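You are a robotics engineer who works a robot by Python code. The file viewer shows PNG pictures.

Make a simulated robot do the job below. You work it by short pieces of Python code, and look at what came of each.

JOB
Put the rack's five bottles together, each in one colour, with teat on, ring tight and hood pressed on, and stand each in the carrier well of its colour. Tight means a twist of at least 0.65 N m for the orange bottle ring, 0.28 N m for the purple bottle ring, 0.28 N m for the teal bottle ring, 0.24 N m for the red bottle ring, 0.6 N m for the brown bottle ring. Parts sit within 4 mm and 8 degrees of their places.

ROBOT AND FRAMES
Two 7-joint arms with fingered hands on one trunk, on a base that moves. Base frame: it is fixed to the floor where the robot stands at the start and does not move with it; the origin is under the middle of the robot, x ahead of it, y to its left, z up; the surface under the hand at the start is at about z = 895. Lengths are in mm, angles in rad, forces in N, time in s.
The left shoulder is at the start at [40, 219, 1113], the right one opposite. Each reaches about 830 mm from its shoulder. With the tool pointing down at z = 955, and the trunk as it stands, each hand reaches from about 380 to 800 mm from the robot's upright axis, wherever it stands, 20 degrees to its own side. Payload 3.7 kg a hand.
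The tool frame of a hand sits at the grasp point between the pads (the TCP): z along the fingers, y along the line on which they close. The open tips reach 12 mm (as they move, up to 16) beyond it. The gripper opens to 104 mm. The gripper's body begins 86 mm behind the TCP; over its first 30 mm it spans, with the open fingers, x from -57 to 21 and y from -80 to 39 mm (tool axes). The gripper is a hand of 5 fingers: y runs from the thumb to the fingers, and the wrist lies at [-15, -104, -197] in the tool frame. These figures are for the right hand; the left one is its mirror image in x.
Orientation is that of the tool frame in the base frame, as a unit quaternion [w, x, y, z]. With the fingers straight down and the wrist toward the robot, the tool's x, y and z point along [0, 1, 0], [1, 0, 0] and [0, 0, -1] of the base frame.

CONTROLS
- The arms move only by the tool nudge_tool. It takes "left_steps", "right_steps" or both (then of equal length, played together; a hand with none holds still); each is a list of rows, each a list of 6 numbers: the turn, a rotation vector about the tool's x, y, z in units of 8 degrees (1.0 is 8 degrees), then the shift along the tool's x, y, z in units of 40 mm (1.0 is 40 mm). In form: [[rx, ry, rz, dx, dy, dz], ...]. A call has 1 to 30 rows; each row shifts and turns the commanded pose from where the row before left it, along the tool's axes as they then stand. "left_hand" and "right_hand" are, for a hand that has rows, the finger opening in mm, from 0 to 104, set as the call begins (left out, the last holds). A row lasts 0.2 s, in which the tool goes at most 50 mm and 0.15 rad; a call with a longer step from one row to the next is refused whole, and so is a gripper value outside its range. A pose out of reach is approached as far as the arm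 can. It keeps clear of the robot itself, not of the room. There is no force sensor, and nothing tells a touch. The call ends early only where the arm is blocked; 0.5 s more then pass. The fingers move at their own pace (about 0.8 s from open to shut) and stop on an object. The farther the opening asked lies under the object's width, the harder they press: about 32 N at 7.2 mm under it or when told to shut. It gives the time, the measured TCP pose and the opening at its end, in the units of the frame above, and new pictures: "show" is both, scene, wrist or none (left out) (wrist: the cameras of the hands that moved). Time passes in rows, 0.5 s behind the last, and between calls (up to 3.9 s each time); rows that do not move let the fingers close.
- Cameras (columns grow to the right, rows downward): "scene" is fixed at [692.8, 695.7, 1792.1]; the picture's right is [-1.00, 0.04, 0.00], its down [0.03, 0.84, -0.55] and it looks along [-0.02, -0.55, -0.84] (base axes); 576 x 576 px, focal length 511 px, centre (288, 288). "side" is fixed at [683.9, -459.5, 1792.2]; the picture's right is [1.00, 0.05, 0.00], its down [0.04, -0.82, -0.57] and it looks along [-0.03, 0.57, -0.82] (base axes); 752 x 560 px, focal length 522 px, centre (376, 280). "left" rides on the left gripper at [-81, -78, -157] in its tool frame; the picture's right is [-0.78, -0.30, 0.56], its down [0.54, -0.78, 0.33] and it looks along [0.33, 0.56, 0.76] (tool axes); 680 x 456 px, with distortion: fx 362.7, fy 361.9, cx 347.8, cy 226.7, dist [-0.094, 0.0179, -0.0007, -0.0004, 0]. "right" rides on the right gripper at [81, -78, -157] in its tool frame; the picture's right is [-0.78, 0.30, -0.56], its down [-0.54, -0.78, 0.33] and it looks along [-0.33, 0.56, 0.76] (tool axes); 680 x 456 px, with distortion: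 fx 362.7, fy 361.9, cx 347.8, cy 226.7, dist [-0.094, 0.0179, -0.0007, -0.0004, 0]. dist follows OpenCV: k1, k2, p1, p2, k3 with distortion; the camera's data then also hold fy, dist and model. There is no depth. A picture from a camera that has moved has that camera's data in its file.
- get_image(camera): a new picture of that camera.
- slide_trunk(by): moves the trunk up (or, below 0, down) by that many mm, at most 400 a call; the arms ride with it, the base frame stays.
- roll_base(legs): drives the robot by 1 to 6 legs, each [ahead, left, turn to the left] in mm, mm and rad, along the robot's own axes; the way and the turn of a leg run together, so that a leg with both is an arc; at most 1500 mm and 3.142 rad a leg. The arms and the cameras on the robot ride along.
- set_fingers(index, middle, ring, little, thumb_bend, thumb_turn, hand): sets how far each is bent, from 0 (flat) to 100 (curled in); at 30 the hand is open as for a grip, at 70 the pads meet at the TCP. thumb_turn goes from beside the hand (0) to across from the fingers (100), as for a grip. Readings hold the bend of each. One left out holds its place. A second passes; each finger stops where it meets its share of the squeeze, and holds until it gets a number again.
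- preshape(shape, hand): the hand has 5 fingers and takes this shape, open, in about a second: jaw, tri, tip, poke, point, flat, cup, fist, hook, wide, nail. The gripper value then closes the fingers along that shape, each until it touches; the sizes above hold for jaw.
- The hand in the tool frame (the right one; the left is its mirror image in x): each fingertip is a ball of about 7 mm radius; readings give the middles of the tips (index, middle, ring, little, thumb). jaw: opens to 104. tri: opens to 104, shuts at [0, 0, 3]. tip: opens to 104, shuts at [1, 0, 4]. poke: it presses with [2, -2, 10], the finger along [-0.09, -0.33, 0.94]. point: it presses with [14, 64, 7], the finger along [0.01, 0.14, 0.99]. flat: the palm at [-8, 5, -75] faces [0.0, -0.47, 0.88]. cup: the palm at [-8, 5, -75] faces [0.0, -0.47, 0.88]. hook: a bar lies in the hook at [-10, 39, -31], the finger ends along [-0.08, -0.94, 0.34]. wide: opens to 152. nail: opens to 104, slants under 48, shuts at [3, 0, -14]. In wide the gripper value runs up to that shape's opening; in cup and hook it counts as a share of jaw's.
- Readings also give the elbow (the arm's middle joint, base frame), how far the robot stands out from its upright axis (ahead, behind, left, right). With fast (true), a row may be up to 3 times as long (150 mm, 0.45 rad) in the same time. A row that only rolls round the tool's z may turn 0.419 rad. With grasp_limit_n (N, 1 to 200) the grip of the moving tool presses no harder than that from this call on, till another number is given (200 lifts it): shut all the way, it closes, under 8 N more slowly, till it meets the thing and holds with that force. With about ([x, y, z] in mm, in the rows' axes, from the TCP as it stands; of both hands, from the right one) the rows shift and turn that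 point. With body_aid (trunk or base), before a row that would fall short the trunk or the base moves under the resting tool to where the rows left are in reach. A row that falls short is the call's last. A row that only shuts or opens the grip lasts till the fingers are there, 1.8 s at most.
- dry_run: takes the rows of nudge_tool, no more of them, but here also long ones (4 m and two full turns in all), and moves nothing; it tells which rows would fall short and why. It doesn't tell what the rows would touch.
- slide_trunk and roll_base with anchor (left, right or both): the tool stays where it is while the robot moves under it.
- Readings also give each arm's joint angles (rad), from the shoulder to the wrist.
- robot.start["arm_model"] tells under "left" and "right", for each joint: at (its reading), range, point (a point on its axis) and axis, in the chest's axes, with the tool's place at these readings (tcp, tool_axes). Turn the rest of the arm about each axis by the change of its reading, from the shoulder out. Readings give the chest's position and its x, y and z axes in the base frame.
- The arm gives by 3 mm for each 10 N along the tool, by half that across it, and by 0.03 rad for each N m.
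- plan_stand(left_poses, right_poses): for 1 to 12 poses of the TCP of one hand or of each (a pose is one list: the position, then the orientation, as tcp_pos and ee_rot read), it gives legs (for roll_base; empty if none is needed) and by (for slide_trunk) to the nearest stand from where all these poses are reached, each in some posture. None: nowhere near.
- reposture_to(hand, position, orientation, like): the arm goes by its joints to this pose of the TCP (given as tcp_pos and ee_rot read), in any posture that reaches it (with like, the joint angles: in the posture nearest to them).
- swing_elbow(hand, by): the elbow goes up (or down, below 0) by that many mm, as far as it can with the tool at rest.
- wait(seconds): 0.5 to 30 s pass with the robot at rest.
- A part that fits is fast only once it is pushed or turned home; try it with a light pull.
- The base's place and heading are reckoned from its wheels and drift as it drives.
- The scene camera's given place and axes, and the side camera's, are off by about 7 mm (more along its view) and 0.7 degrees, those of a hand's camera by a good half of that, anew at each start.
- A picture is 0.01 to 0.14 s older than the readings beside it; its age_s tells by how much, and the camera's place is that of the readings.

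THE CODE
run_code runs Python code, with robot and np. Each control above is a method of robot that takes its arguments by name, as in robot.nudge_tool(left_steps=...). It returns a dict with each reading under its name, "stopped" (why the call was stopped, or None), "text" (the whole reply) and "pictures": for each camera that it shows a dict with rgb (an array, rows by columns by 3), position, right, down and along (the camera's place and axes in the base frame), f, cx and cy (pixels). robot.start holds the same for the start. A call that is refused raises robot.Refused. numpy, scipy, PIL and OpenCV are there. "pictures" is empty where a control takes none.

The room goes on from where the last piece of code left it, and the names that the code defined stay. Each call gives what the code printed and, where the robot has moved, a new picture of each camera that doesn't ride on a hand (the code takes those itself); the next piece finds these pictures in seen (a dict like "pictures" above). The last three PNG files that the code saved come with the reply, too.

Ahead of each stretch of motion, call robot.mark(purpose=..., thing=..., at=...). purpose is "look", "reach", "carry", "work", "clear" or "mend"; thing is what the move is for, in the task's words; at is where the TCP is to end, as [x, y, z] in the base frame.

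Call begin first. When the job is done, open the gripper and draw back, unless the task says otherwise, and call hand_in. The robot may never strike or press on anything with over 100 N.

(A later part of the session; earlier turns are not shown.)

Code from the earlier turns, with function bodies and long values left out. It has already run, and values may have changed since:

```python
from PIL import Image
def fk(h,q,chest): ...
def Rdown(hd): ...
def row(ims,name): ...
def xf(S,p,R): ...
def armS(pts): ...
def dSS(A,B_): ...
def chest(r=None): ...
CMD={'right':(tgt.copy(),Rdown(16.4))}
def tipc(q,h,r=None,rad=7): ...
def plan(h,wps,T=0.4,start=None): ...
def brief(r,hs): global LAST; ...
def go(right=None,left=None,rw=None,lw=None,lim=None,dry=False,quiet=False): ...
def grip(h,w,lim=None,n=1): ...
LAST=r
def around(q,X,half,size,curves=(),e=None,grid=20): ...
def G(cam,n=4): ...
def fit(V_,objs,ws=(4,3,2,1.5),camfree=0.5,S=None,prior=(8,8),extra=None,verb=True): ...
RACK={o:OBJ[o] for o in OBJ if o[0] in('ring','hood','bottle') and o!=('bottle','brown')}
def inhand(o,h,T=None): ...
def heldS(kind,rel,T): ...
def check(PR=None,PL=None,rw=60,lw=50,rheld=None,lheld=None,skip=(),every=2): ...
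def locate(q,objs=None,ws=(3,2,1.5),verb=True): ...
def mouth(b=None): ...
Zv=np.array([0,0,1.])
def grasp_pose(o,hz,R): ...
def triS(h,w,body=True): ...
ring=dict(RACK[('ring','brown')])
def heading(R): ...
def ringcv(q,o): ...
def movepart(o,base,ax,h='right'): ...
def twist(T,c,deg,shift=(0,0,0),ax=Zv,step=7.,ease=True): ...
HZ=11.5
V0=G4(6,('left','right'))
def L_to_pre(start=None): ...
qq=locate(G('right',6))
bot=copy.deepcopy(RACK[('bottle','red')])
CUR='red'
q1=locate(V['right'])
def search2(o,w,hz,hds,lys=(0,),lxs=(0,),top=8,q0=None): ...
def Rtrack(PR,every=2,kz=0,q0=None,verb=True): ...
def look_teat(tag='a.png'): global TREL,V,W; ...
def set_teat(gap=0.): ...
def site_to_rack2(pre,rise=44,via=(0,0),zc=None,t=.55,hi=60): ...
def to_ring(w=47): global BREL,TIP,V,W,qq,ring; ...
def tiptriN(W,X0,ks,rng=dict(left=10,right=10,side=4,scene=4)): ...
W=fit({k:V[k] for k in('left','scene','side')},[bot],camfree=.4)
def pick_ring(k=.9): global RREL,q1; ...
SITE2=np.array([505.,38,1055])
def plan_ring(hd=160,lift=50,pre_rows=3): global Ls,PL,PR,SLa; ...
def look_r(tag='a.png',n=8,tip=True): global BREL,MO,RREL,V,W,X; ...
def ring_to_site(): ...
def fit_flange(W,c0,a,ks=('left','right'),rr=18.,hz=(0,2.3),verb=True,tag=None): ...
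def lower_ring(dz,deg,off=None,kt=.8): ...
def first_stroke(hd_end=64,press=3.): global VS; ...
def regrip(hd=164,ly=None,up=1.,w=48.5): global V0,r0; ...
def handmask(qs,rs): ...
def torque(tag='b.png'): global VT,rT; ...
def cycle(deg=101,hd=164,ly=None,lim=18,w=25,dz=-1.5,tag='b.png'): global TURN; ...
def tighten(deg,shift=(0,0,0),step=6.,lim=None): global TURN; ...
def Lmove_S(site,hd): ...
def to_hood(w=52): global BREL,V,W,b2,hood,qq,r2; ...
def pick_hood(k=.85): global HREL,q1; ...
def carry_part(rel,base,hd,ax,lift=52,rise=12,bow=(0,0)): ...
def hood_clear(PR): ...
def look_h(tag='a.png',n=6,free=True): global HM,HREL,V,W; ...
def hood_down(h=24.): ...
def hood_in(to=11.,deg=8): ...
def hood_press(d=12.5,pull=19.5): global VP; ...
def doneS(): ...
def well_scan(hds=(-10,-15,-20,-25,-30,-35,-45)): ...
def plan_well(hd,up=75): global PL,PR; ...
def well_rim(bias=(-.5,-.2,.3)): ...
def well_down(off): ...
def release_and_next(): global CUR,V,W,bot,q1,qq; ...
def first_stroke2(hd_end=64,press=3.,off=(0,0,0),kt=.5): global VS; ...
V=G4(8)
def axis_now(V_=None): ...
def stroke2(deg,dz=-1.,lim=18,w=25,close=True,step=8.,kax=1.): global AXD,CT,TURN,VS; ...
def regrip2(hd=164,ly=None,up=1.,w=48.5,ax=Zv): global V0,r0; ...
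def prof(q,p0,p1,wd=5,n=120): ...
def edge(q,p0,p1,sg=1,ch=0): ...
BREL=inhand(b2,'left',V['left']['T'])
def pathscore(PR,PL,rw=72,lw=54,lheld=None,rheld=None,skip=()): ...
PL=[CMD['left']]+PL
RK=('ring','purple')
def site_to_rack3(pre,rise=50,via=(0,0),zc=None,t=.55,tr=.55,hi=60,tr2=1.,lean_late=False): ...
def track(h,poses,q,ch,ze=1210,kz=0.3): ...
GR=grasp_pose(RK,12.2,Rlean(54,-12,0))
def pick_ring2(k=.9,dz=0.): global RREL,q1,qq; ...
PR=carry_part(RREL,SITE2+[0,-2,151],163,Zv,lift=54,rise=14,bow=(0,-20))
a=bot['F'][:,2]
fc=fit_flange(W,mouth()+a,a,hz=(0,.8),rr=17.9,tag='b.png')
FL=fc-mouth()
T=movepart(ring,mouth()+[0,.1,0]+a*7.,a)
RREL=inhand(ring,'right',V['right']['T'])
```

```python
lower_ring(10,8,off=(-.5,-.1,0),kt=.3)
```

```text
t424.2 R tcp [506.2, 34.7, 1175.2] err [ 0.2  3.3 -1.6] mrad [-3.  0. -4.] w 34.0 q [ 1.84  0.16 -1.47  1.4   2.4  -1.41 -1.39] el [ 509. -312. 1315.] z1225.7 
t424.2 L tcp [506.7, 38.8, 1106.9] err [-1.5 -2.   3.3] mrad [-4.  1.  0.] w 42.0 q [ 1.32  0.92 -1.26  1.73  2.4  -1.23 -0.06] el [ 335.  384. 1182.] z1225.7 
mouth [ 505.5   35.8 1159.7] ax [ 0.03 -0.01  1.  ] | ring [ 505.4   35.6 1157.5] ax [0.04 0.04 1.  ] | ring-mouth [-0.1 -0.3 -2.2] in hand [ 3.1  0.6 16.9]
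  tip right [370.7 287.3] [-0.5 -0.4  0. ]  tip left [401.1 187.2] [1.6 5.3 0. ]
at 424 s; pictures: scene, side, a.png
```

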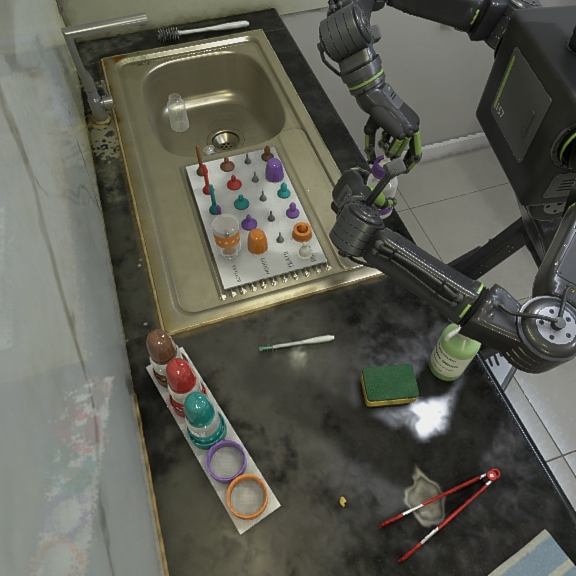

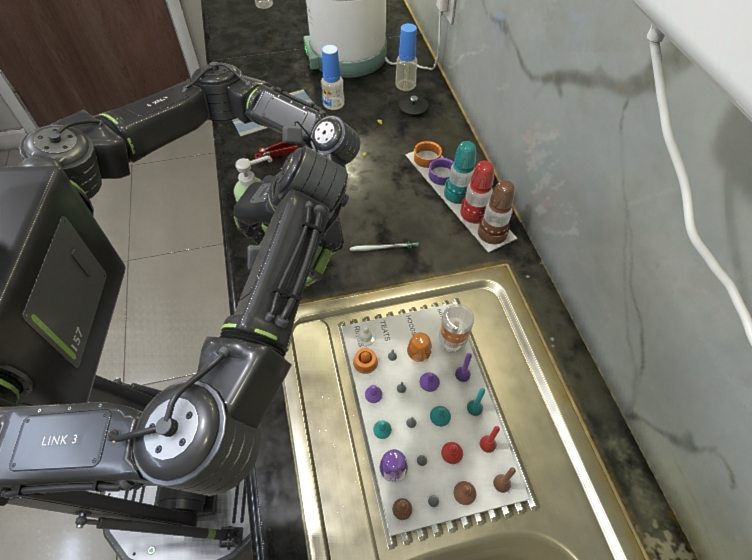

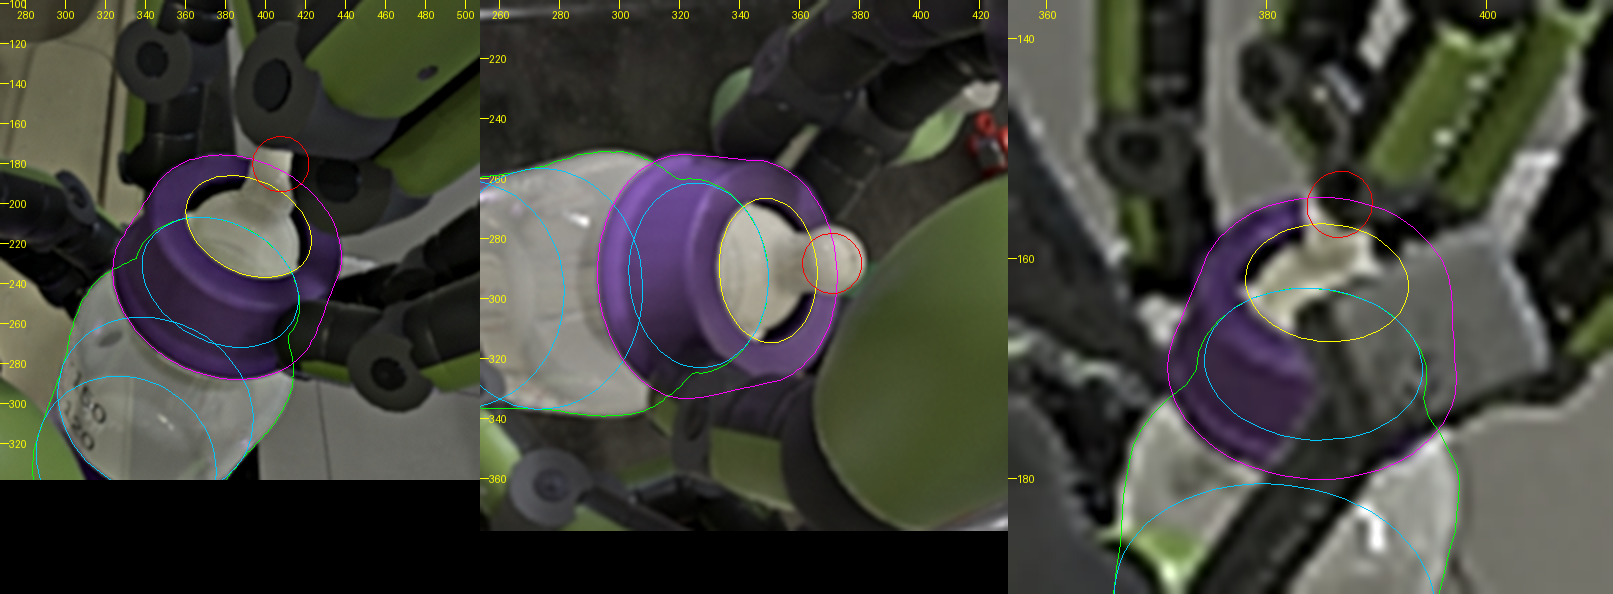

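```python
SLa=np.vstack([xf(triS('left',54),*CMD['left']),armS(fk('left',np.array(LAST['left_joint angles']),chest())[2])[-9:]])
def first_stroke2(hd_end=64,press=3.,off=(0,0,0),kt=.5):
    global VS
    a=bot['F'][:,2]; ar=ring['F'][:,2]; h=(ring['c']-mouth())@a; d=h+10.3; rel=inhand(ring,'right',V['right']['T'])
    p,R=movepart(ring,ring['c']+np.array(off),ar+(a-ar)*kt); T1=(p-a*(d+press*.6),R); c=T1[0]+R@rel[0]
    deg=heading(R)-hd_end; PR=plan('right',[(T1[0],R,22)],T=.2); TW=twist(T1,c,-deg,(0,0,0),ax=a,step=8.); n=len(TW)
    PR+=[(p_-a*(press*.4*min(1,(i+1)/3)+deg/360*3.5*(i+1)/n),R_) for i,(p_,R_) in enumerate(TW)]
    cl=[round(dSS(xf(triS('right',42),*T),SLa)) for T in PR]; r_=Rtrack(PR,verb=False); print('turn',round(deg),'clear',cl,r_[:3])
    assert min(cl)>=2 and r_[2]<.5 and r_[1]>.15
    robot.mark(purpose='work',thing=CUR+' bottle ring',at=PR[-1][0].tolist()); VS=V
    go(right=PR); brief(LAST,['left']); look_r(); return deg
RREL=inhand(ring,'right',V['right']['T'])
TURN=first_stroke2(64,kt=.4)
```

```text
turn 91 clear [20, 18, 16, 15, 16, 18, 20, 23, 25, 28, 26, 23, 21, 19, 18, 14, 12] (np.float64(0.20077824377802797), np.float64(0.3986701078579875), np.float64(2.3995000674198202e-11))
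t428.0 R tcp [504.9, 35.6, 1162.8] err [-0.1  3.2 -1.9] mrad [ 1. -4. -2.] w 33.6 q [ 2.53  0.1  -2.03  1.93  1.86 -0.64  0.69] el [ 396. -309. 1481.] z1227.6 
t428.0 L tcp [507.7, 39.2, 1105.1] err [-0.5 -1.6  1.5] mrad [-0.  2. -2.] w 41.9 q [ 1.32  0.92 -1.26  1.72  2.39 -1.23 -0.06] el [ 340.  381. 1184.] z1227.6 
mouth [ 506.6   35.3 1156.9] ax [ 0.05 -0.02  1.  ] | ring [ 506.    35.8 1146. ] ax [ 0.03 -0.01  1.  ] | ring-mouth [ -0.    0.4 -10.9] in hand [ 1.9  0.7 16.9]
  tip right [380.1 282.5] [-5.2  3.   0. ]  tip left [403.5 182.4] [0.  2.2 0. ]
at 428 s; pictures: scene, side, a.png
```

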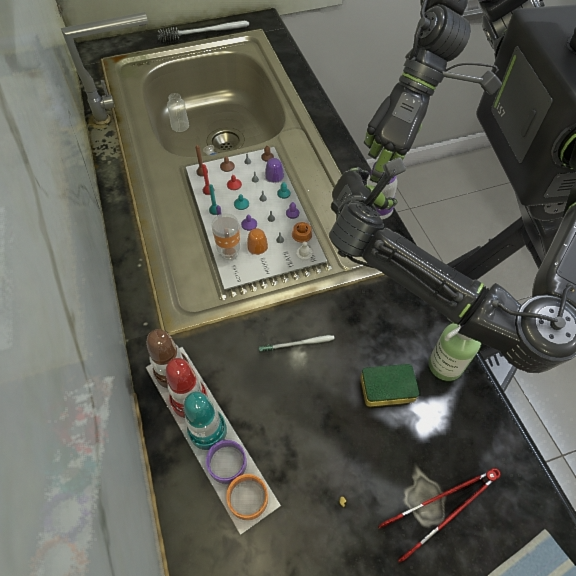

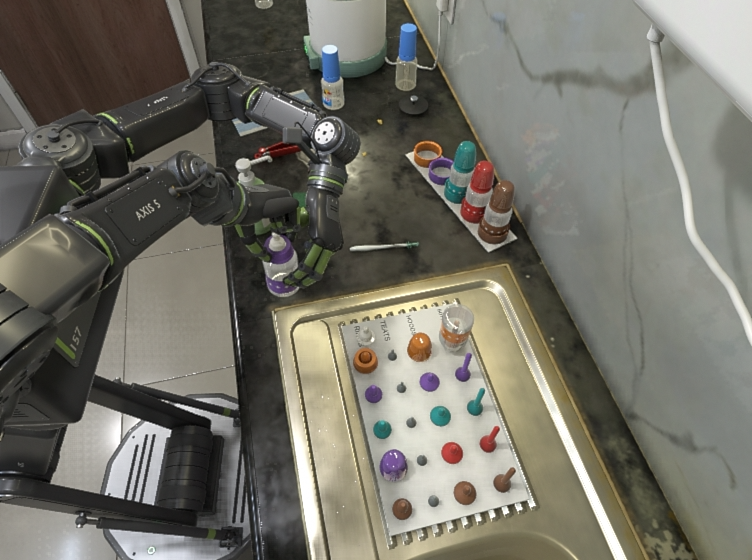

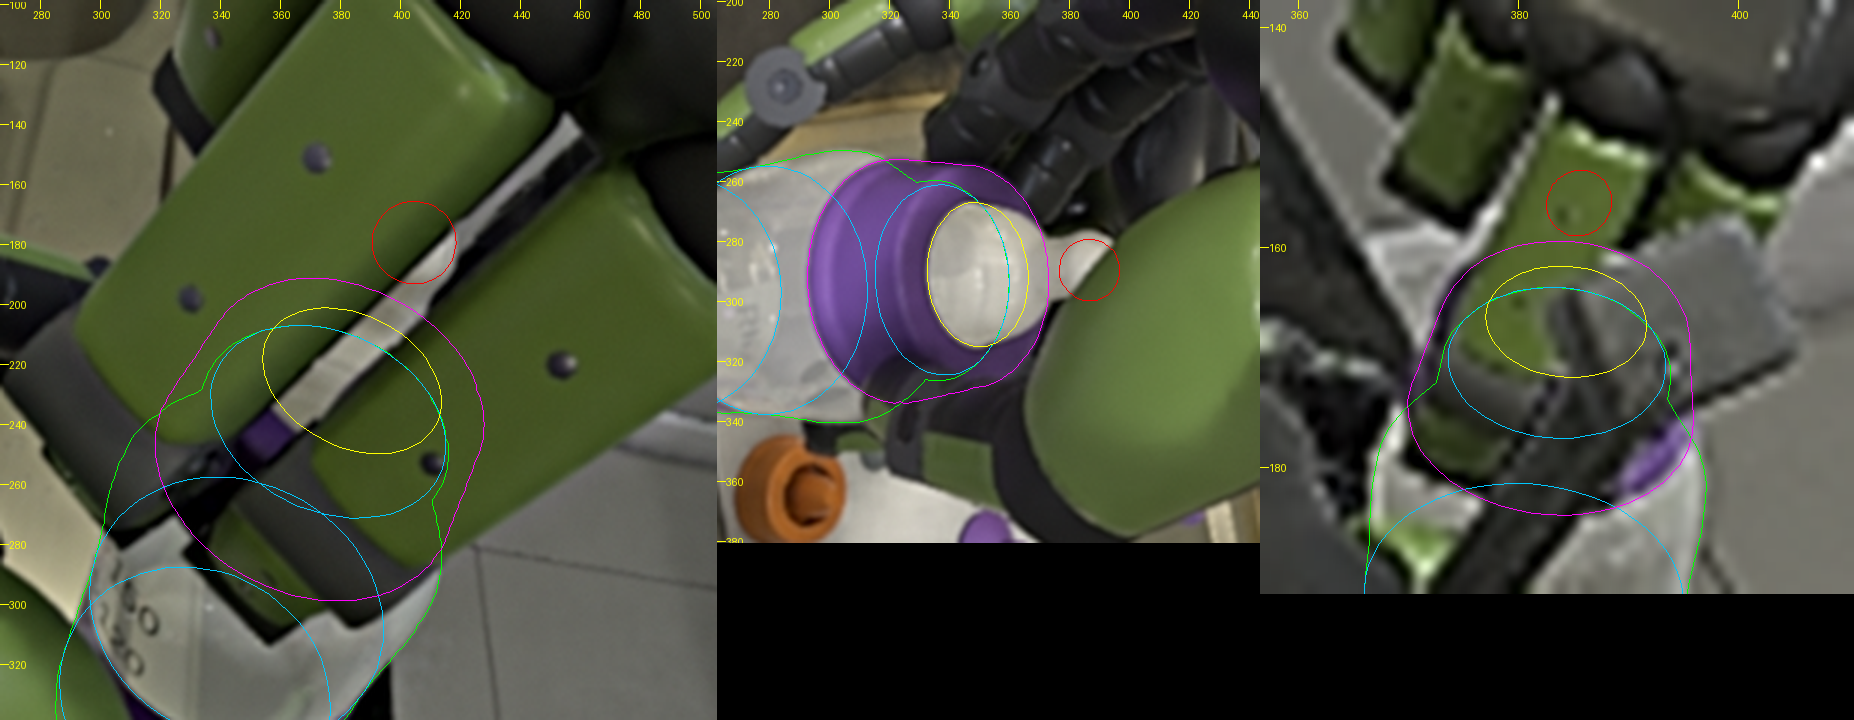

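```python
AX=np.array([506.1,32.7,1148.6]); ax_=np.array([.03,-.01,1]); ax_/=np.linalg.norm(ax_)
d=regrip2(164,-13,ax=ax_)
ih=V0['right']['T'][1].T@(ring['c']+bot['F'][:,2]*HZ-V0['right']['T'][0])
assert -12.5<d[2]<-10.3 and np.linalg.norm(ih-[.3,.1,3.2])<3.5
stroke2(100,dz=-1.,kax=.6)
```

```text
clear [10, 10, 12, 14, 16, 17, 19, 21, 23, 22, 18, 15, 12, 9, 7, 6] end off 0.0 0.0
t431.5 R tcp [507.7, 36.2, 1161.9] err [ 1.5  4.1 -1.8] mrad [-1. -2. -2.] w 49.0 q [ 1.77  0.12 -1.44  1.34  2.39 -1.51 -1.54] el [ 517. -300. 1295.] z1230.0 
   free: ring [ 503.9   36.6 1146.9] ax [ 0.03 -0.01  1.  ] ring-mouth [ -0.5   0.4 -11.7] in hand [-0.3 -0.1  3.4]
   clear [11, 12, 15, 17, 20, 22, 25, 24, 22, 20, 18, 17, 14, 12] [0.23 0.43 0.  ] CT [-0.1 -0.1  3.4] axis [ 0.02 -0.    1.  ]
t432.6 R tcp [507.8, 36.0, 1162.1] err [ 1.6  3.9 -1.6] mrad [ 0. -3. -5.] w 36.3 q [ 1.77  0.12 -1.44  1.34  2.39 -1.51 -1.54] el [ 517. -300. 1295.] z1230.0 
   tips [9.8, 25.3, 4.2] [-9.8, 25.4, 3.0] [-0.3, -25.2, 3.1] [57.0, 56.0, 99.0, 99.0, 55.0, 100.0]
t435.9 R tcp [506.6, 36.5, 1162.7] err [1. 3. 0.] mrad [ 1. -3. -6.] w 35.5 q [ 2.52  0.12 -2.02  1.96  1.74 -0.64  0.79] el [ 397. -312. 1483.] z1226.6 
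t435.9 L tcp [507.4, 39.1, 1107.6] err [-0.8 -1.7  4. ] mrad [-1.  4. -2.] w 41.5 q [ 1.32  0.92 -1.26  1.72  2.4  -1.24 -0.06] el [ 339.  382. 1182.] z1226.6 
   turned 191 heading 64
left n 288 inl 174 rot mrad [-0.2  2.2 -0.4] shift [ 0.5 -0.1 -0.1]
   TWIST ~ 0.01 N m; R wrist -6 L wrist -2 thumb x -1.0
at 436 s; pictures: scene, side, b.png
```

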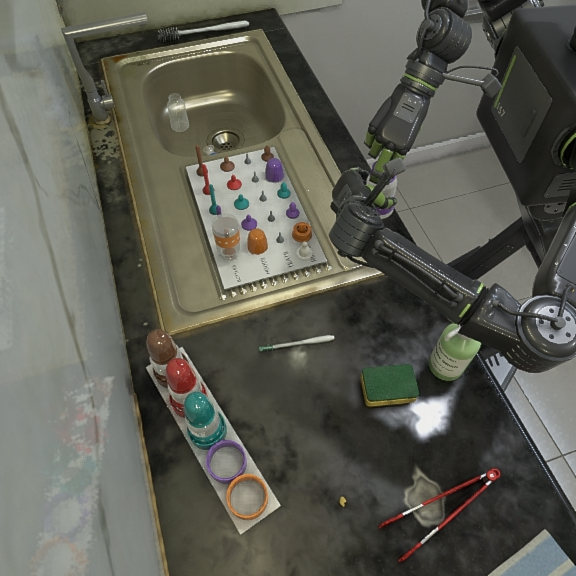

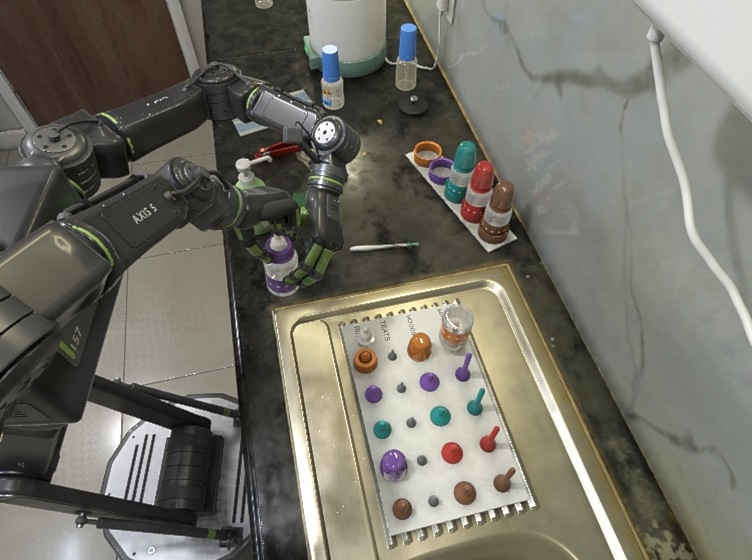

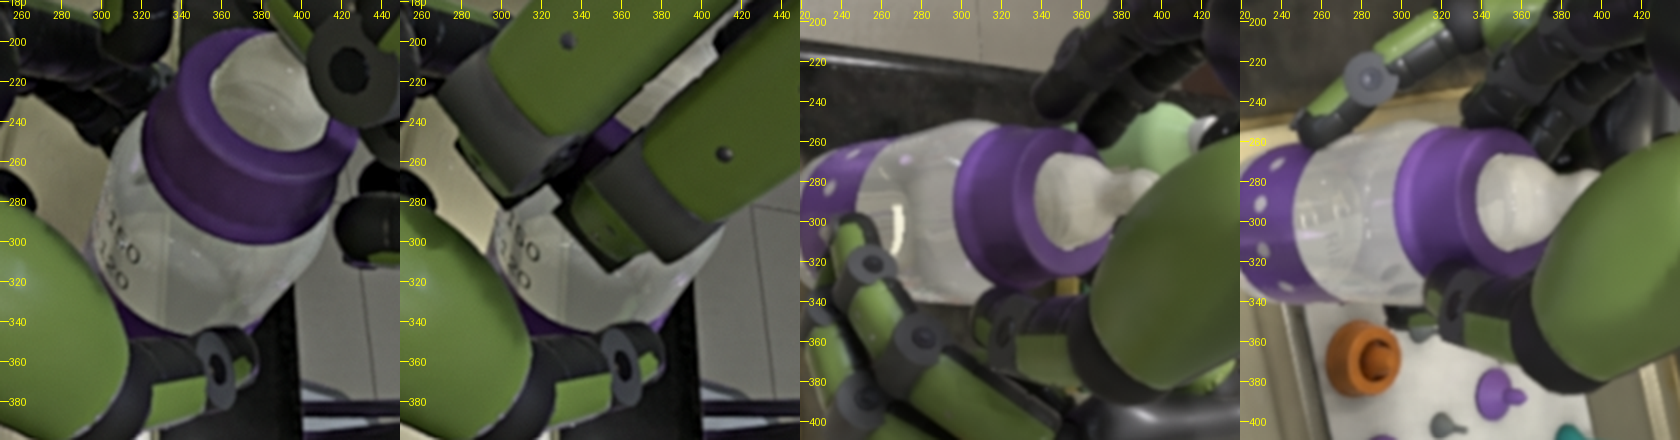

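```python
def cyc(deg,hd=164,ly=-13,lo=-16.,hi=-11.,**kw):
    global ax_
    ax_=Zv+(bot['F'][:,2]-Zv)*.7; ax_/=np.linalg.norm(ax_)
    d=regrip2(hd,ly,ax=ax_); e=V0['right']['T'][1].T@(ring['c']+bot['F'][:,2]*HZ-V0['right']['T'][0])-[.3,.1,3.2]
    assert lo<d[2]<hi and np.linalg.norm(e)<3.8
    AX[:]=AX+.5*(V0['right']['T'][1]@e)
    return stroke2(deg,**kw)
cyc(102,lo=-13.6,hi=-11.7,dz=-1.3,kax=.6)
```

```text
clear [9, 9, 11, 13, 15, 16, 18, 20, 22, 21, 18, 15, 12, 9, 6, 5] end off 0.0 0.0
t439.5 R tcp [507.5, 34.9, 1161.4] err [ 1.4  2.7 -1.3] mrad [ 2.  2. -5.] w 48.9 q [ 1.77  0.12 -1.43  1.33  2.38 -1.51 -1.54] el [ 518. -301. 1293.] z1227.3 
   free: ring [ 505.6   36.7 1146.1] ax [ 0.04 -0.    1.  ] ring-mouth [ -0.1   0.3 -12.7] in hand [0.3 1.  3.7]
   clear [10, 12, 15, 17, 20, 22, 25, 24, 22, 19, 18, 17, 13, 11] [0.22 0.43 0.  ] CT [0.3 0.8 3.7] axis [ 0.03 -0.    1.  ]
t440.6 R tcp [507.5, 34.8, 1161.5] err [ 1.4  2.6 -1.2] mrad [  0.   1. -10.] w 34.5 q [ 1.77  0.12 -1.43  1.33  2.38 -1.51 -1.53] el [ 518. -301. 1293.] z1227.3 
   tips [9.3, 23.8, 3.9] [-9.2, 24.1, 4.2] [-0.1, -26.1, 2.8] [57.0, 57.0, 98.0, 99.0, 56.0, 100.0]
t443.9 R tcp [505.0, 34.8, 1161.2] err [ 0.3  2.4 -0.2] mrad [-1. -4. -7.] w 33.6 q [ 2.5   0.11 -2.    1.96  1.74 -0.69  0.82] el [ 403. -310. 1480.] z1228.2 
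t443.9 L tcp [506.6, 39.4, 1105.5] err [-1.6 -1.4  1.9] mrad [-2.  3. -4.] w 41.9 q [ 1.32  0.92 -1.26  1.72  2.4  -1.23 -0.06] el [ 341.  385. 1185.] z1228.2 
   turned 293 heading 62
left n 282 inl 180 rot mrad [ 1.9  0.4 -1.3] shift [ 0.2 -0.6 -0.7]
   TWIST ~ 0.04 N m; R wrist -7 L wrist -4 thumb x -0.1
at 444 s; pictures: scene, side, b.png
```

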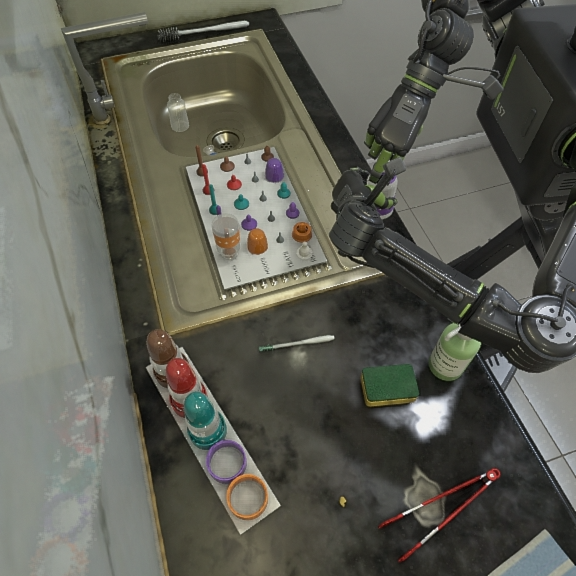

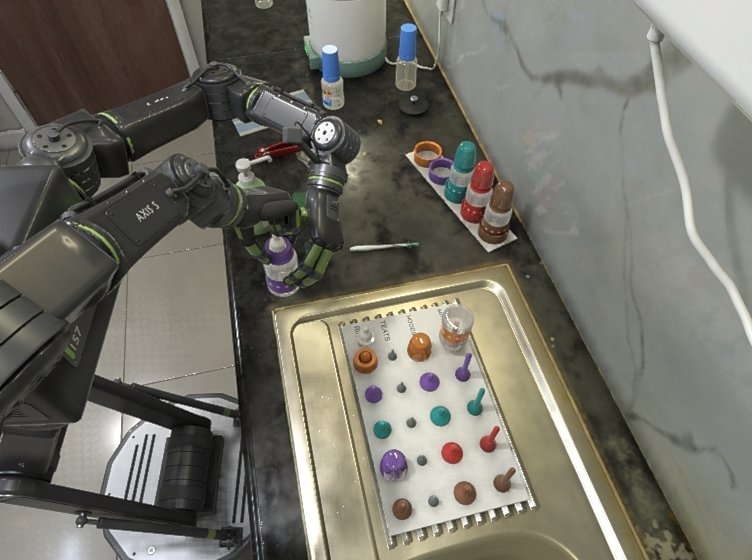

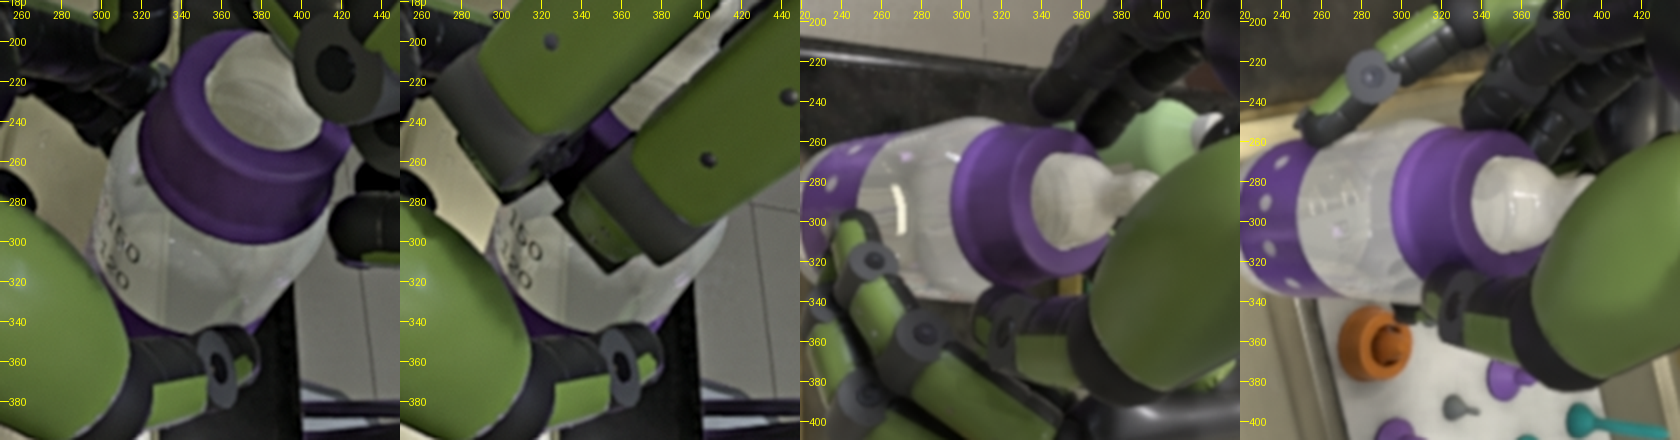

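```python
AX[2]-=.4
cyc(100,lo=-14.6,hi=-12.7,dz=-1.3,kax=.6)
```

```text
clear [8, 8, 10, 13, 14, 16, 17, 19, 21, 20, 17, 14, 11, 8, 5, 4] end off 0.0 0.0
t447.6 R tcp [506.2, 35.3, 1158.7] err [ 0.4  3.  -2.4] mrad [-5.  3. -2.] w 48.7 q [ 1.76  0.11 -1.42  1.33  2.37 -1.52 -1.53] el [ 517. -297. 1290.] z1227.8 
   free: ring [ 506.1   37.2 1144. ] ax [0.05 0.01 1.  ] ring-mouth [  0.    0.1 -13.8] in hand [-0.6 -1.1  4. ]
   clear [9, 11, 14, 16, 18, 21, 23, 22, 20, 17, 15, 14, 12, 10] [0.22 0.48 0.  ] CT [-0.4 -0.7  4. ] axis [0.03 0.   1.  ]
t448.7 R tcp [506.7, 34.9, 1158.2] err [ 0.9  2.6 -2.9] mrad [-5.  1. -7.] w 35.7 q [ 1.76  0.11 -1.42  1.33  2.37 -1.52 -1.53] el [ 518. -297. 1291.] z1227.8 
   tips [9.3, 24.8, 4.2] [-8.8, 24.8, 3.5] [0.1, -24.9, 3.5] [56.0, 56.0, 99.0, 100.0, 56.0, 100.0]
t452.0 R tcp [508.0, 37.3, 1158.3] err [ 2.1  2.8 -1.5] mrad [-3. -7. -7.] w 35.5 q [ 2.5   0.1  -2.01  1.95  1.76 -0.65  0.77] el [ 402. -308. 1478.] z1228.2 
t452.0 L tcp [508.3, 39.9, 1106.2] err [ 0.1 -0.9  2.6] mrad [-3.  1. -3.] w 41.8 q [ 1.32  0.92 -1.26  1.72  2.4  -1.24 -0.06] el [ 339.  381. 1182.] z1228.2 
   turned 393 heading 64
left n 282 inl 201 rot mrad [-0.2  0.2 -1. ] shift [ 0.5  0.1 -0.4]
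   TWIST ~ 0.03 N m; R wrist -7 L wrist -3 thumb x 0.3
at 452 s; pictures: scene, side, b.png
```

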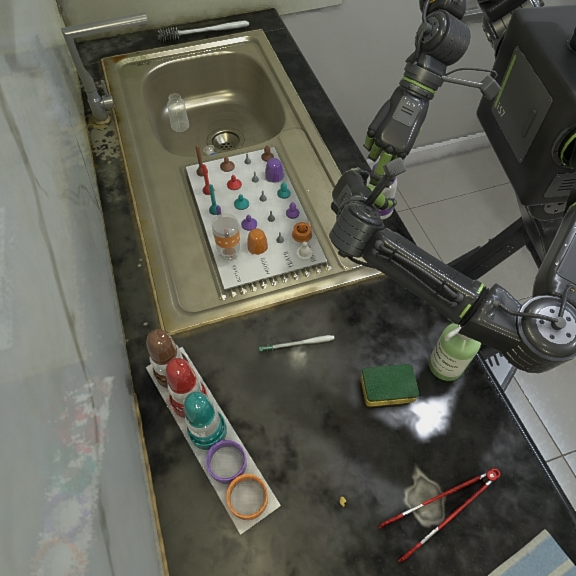

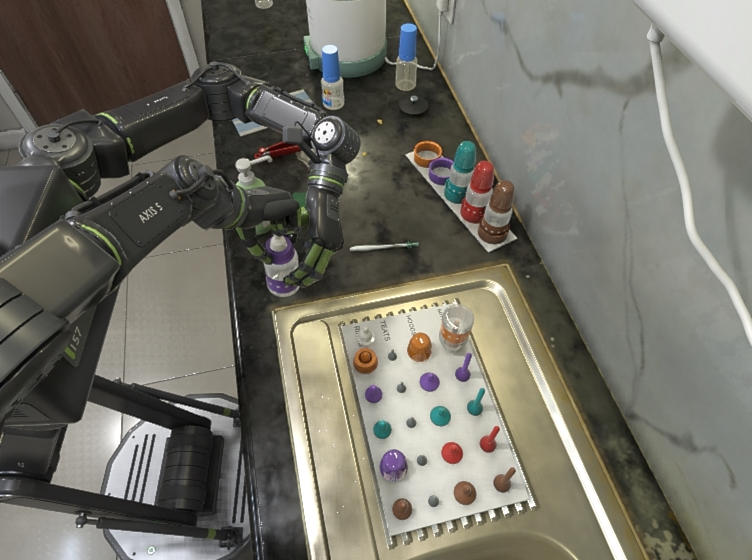

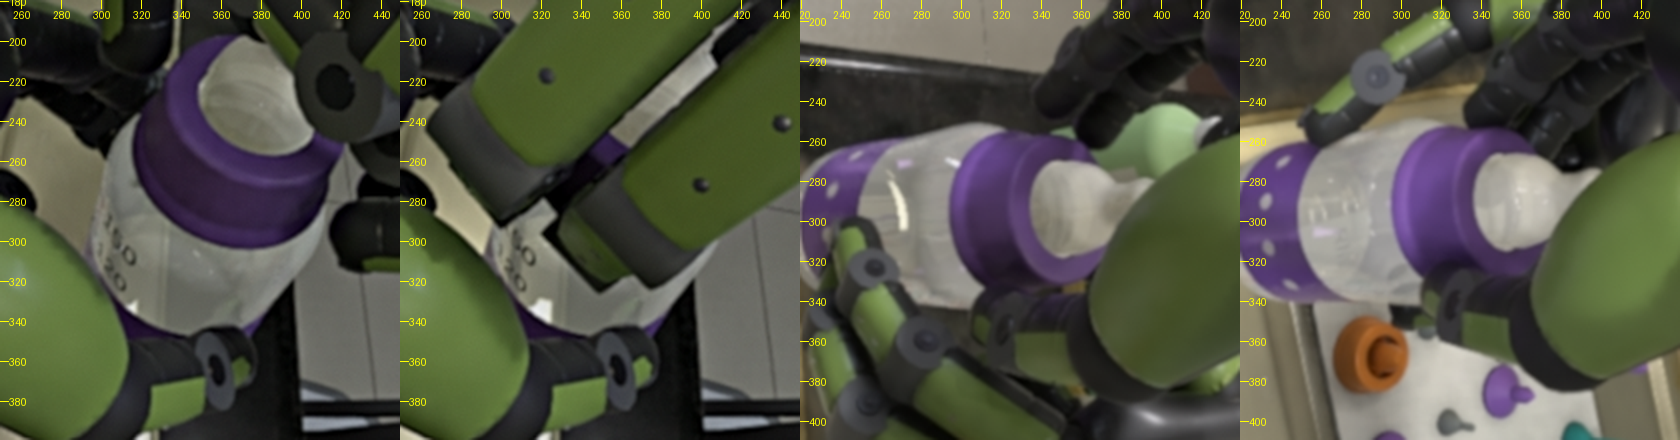

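```python
AX[2]-=.3
cyc(52,hd=158,ly=-6,lo=-15.6,hi=-13.7,dz=-.6,lim=24,w=22,kax=.9)
```

```text
clear [7, 7, 10, 10, 12, 13, 15, 18, 19, 18, 15, 11, 8, 5, 4] end off 0.0 0.0
t455.5 R tcp [506.3, 36.7, 1158.7] err [-0.3  3.6 -0.8] mrad [-0. -1. -5.] w 48.5 q [ 1.79  0.06 -1.46  1.26  2.4  -1.55 -1.4 ] el [ 513. -285. 1300.] z1227.3 
   free: ring [ 505.6   37.4 1144.2] ax [0.06 0.02 1.  ] ring-mouth [ -0.3   0.1 -14.9] in hand [-0.4 -0.9  2.8]
   clear [9, 12, 14, 16, 18, 21, 20, 19] [0.16 0.46 0.  ] CT [-0.3 -0.7  2.8] axis [0.06 0.02 1.  ]
t456.6 R tcp [506.9, 36.5, 1157.6] err [ 0.3  3.4 -1.9] mrad [-0. -8. -5.] w 33.2 q [ 1.79  0.06 -1.46  1.26  2.4  -1.55 -1.4 ] el [ 513. -285. 1300.] z1227.3 
   tips [8.6, 23.7, 3.7] [-9.4, 25.4, 3.1] [0.1, -25.1, 3.3] [57.0, 56.0, 98.0, 99.0, 56.0, 100.0]
t458.7 R tcp [506.1, 38.7, 1157.8] err [-0.6  4.8 -1.1] mrad [ 1. -4.  9.] w 31.7 q [ 2.01  0.27 -1.67  1.7   2.19 -0.93 -0.45] el [ 494. -352. 1358.] z1227.4 
t458.7 L tcp [506.8, 39.4, 1107.0] err [-1.4 -1.4  3.4] mrad [-6.  2. -8.] w 41.9 q [ 1.32  0.92 -1.26  1.72  2.4  -1.24 -0.07] el [ 340.  381. 1187.] z1227.4 
   turned 445 heading 106
left n 263 inl 205 rot mrad [-0.4 -0.6 -7.1] shift [-0.1 -0.3 -0.4]
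   TWIST ~ 0.24 N m; R wrist 9 L wrist -8 thumb x -3.7
at 459 s; pictures: scene, side, b.png
```

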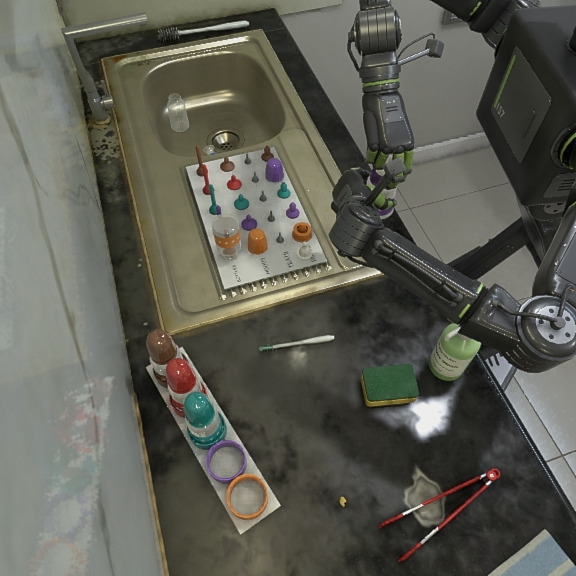

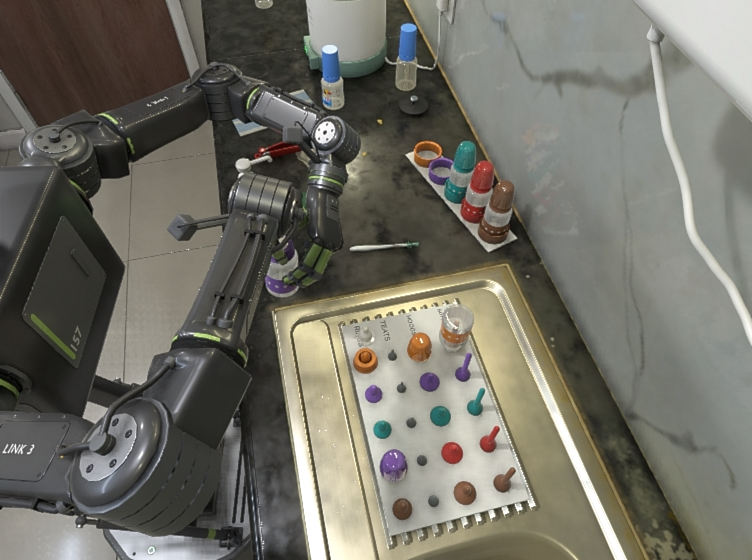

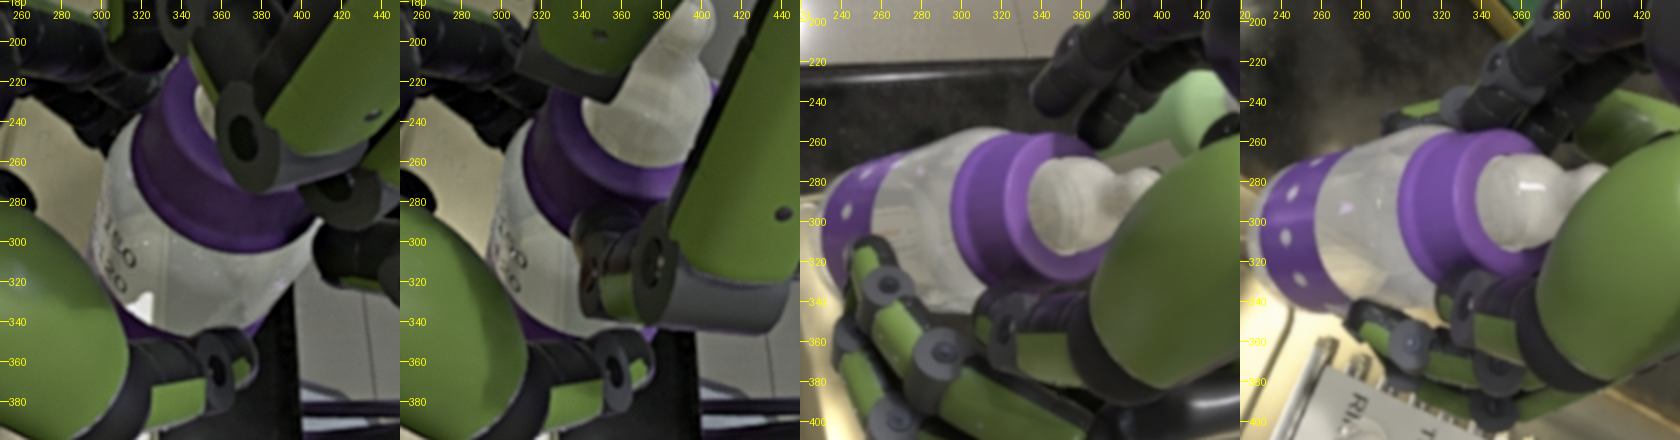

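```python
stroke2(15,dz=0,lim=30,close=False,step=6.)
HK=('hood','purple'); SLA={'site2':np.vstack([SLa,heldS('full',BREL,CMD['left'])])}
search2(HK,52,24,range(30,136,15),top=8)
```

```text
clear [18, 16, 14, 14] [0.12 0.67 0.  ] CT [-0.3 -0.7  2.8] axis [0.06 0.02 1.  ]
t460.0 R tcp [505.8, 39.0, 1157.5] err [-1.   4.9 -1.4] mrad [-6.  1. 14.] w 29.1 q [ 2.13  0.27 -1.77  1.78  2.08 -0.81 -0.1 ] el [ 474. -353. 1391.] z1227.4 
t460.0 L tcp [506.8, 39.5, 1106.6] err [-1.4 -1.3  3. ] mrad [ -4.   4. -17.] w 42.0 q [ 1.32  0.92 -1.26  1.71  2.4  -1.25 -0.07] el [ 341.  380. 1184.] z1227.4 
   turned 460 heading 91
left n 236 inl 153 rot mrad [  0.6  -0.9 -14.2] shift [-0.5 -0.5 -0.8]
   TWIST ~ 0.47 N m; R wrist 14 L wrist -17 thumb x -3.5
  ('hood', 'purple') d 16.8 hd 75 lean 0,0 by peg L {'site2': 223} q [ 1.19  0.76 -1.27  1.39  1.71 -1.04 -0.73]
  ('hood', 'purple') d 15.8 hd 60 lean 0,0 by peg L {'site2': 227} q [ 1.22  0.82 -1.35  1.53  1.53 -0.89 -0.33]
  ('hood', 'purple') d 10.6 hd 90 lean 0,0 by peg L {'site2': 219} q [ 1.19  0.67 -1.22  1.23  1.81 -1.22 -1.06]
  ('hood', 'purple') d 10.5 hd 105 lean 0,0 by peg L {'site2': 214} q [ 1.21  0.58 -1.19  1.06  1.85 -1.41 -1.36]
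  ('hood', 'purple') d 9.9 hd 135 lean 0,0 by peg L {'site2': 209} q [ 1.29  0.34 -1.2   0.66  1.8  -1.77 -1.92]
  ('hood', 'purple') d 6.6 hd 45 lean 0,0 by peg L {'site2': 202} q [ 1.23  0.84 -1.4   1.65  1.26 -0.86  0.14]
  ('hood', 'purple') d 5.4 hd 120 lean 0,0 by peg L {'site2': 209} q [ 1.25  0.46 -1.19  0.87  1.85 -1.6  -1.64]
  ('hood', 'purple') d 0.6 hd 30 lean 0,0 by peg L {'site2': 172} q [ 1.25  0.84 -1.44  1.73  1.   -0.93  0.59]
at 460 s; pictures: scene, side, b.png
```

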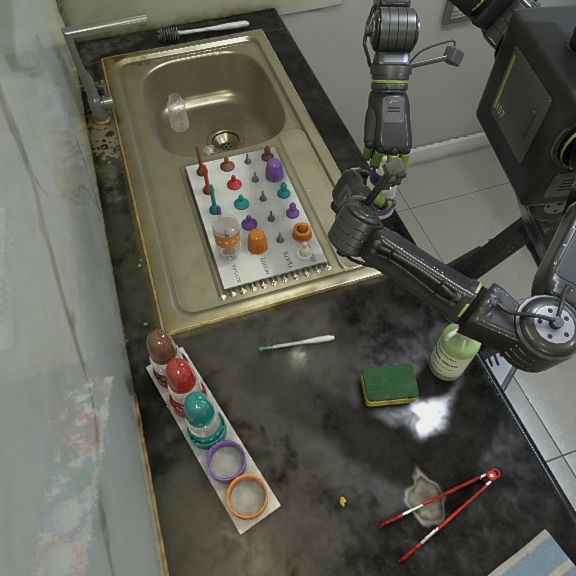

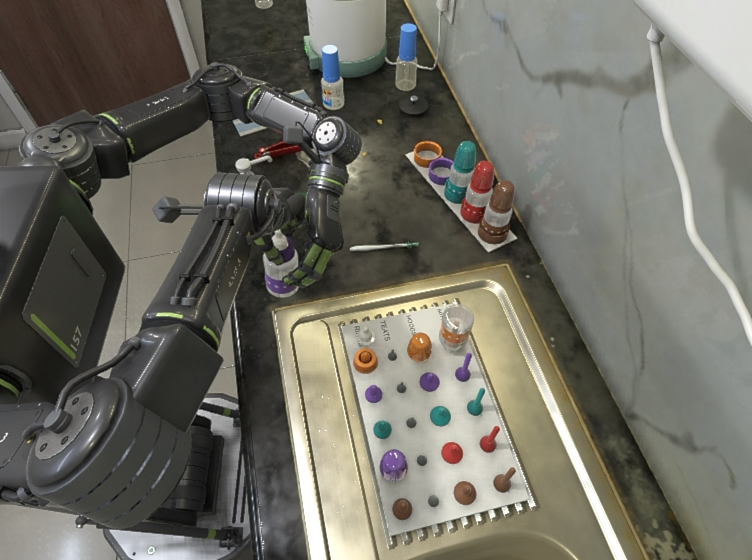

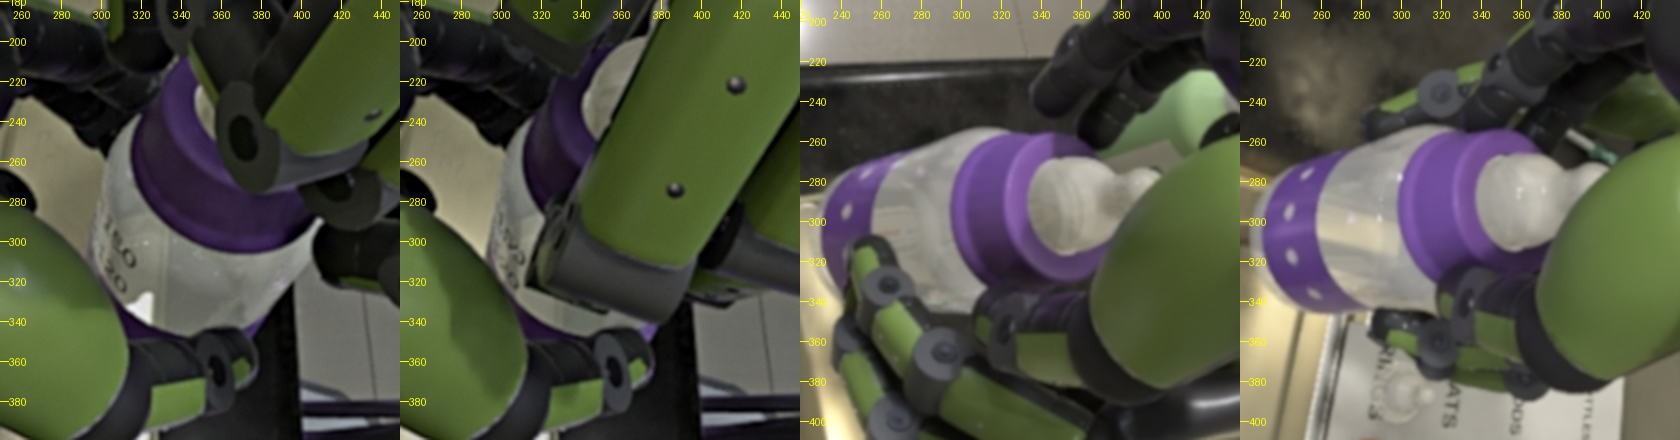

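```python
GH=grasp_pose(HK,24,Rdown(80)); pre=(GH[0]+[0,0,42],GH[1]); PR=[CMD['right']]+site_to_rack2(pre,rise=62,via=(0,-20))
r_=Rtrack(PR,verb=False); print(r_); check(PR,None,rw=52,lw=54,lheld=('bottle',BREL))
a=bot['F'][:,2]; tS=np.array([[*(mouth()+a*z),r] for z,r in ((8,13),(18,9),(26,6),(33,6))]); ct=[round(dSS(xf(triS('right',52),*T),tS)) for T in PR]; print('teat',ct)
ps=pathscore(PR,[CMD['left']],52,lheld=('bottle',BREL)); print(ps)
assert min(ct)>=5 and r_[2]<.1 and r_[5]<-.4 and ps['RL']>10 and r_[1]>.12
to_hood()
```

```text
(np.float64(0.08751027381725074), np.float64(0.6411544145947925), np.float64(1.8340262846438325e-12), array([ 1.61,  0.76, -1.82,  1.38,  2.15, -0.9 , -0.92]), array([ 470.58, -491.88, 1233.14]), np.float64(-0.8073168118974684))
21 rows
  R-L [3, 3, 3, 5, 13, 28, 39, 42, 49, 68, 94, 117, 130, 140, 157, 178, 202, 218, 225, 229, 230]
  R-rack [240, 240, 240, 245, 257, 273, 285, 283, 274, 269, 264, 252, 226, 189, 153, 118, 86, 61, 40, 26, 22]
  L-rack 158  disp 53  chest 67  mgR 64  mgL 47  ikerr 0
  end R [ 1.61  0.76 -1.82  1.38  2.15 -0.9  -0.92] [ 471. -492. 1233.] L [ 1.32  0.92 -1.26  1.71  2.39 -1.24 -0.07] [ 340.  383. 1181.]
teat [8, 8, 8, 9, 10, 17, 15, 10, 34, 68, 106, 138, 161, 180, 204, 233, 260, 276, 284, 289, 291]
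{'n': 21, 'RL': np.float64(12.8), 'dq': np.float64(0.09), 'mg': np.float64(0.64), 'q6': np.float64(-0.81), 'e': np.float64(0.0), 'ch': 67, 'q': array([ 1.61,  0.76, -1.82,  1.38,  2.15, -0.9 , -0.92])}
t465.9 R tcp [703.2, -211.6, 974.8] err [-1.2  3.5 -0.4] mrad [-7. -5. -2.] w 52.5 q [ 1.63  0.76 -1.85  1.4   2.16 -0.87 -0.9 ] el [ 468. -497. 1240.] z1228.0 
t465.9 L tcp [506.8, 38.8, 1105.0] err [-1.4 -2.   1.4] mrad [-2.  2. -1.] w 42.1 q [ 1.33  0.93 -1.28  1.73  2.4  -1.23 -0.07] el [ 337.  382. 1183.] z1228.0 
locate n 609 cost/n 0.038 true-read [ 0.8 -0.4 -0.4] true-cmd [-0.7  3.2 -0.8] mrad [-5.  -6.  -2.7]
hood purple c [ 704.  -215.9  906. ] axis [0. 0. 1.] moved [-0.3 -0.2  0.8 -0.1  0.1] sd [0.4 0.4 0.8 0.4 0.4] n {'right': 90}
  cost/n 0.042 cam off {'right': [-0.0, 0.0]}
   rack [ 704.3 -215.6  905.2]
ring-mouth [ -0.2  -0.2 -15.5] axes [0.08 0.05 1.  ] [0.09 0.   1.  ]
rigid base [ 499.4   35.  1057. ] axis [0.09 0.01 1.  ] moved [-0.   0.1 -0.2 -0.6 -0.5] sd [0.3 0.3 0.3 0.2 0.1] cost/n 0.062 off [[-0.4, -0.2], [0.4, 0.2], [-0.6, -0.1]]
tip miss [0. 0.] ring [ 506.9   36.1 1142.9]
at 466 s; pictures: scene, side, a.png
```

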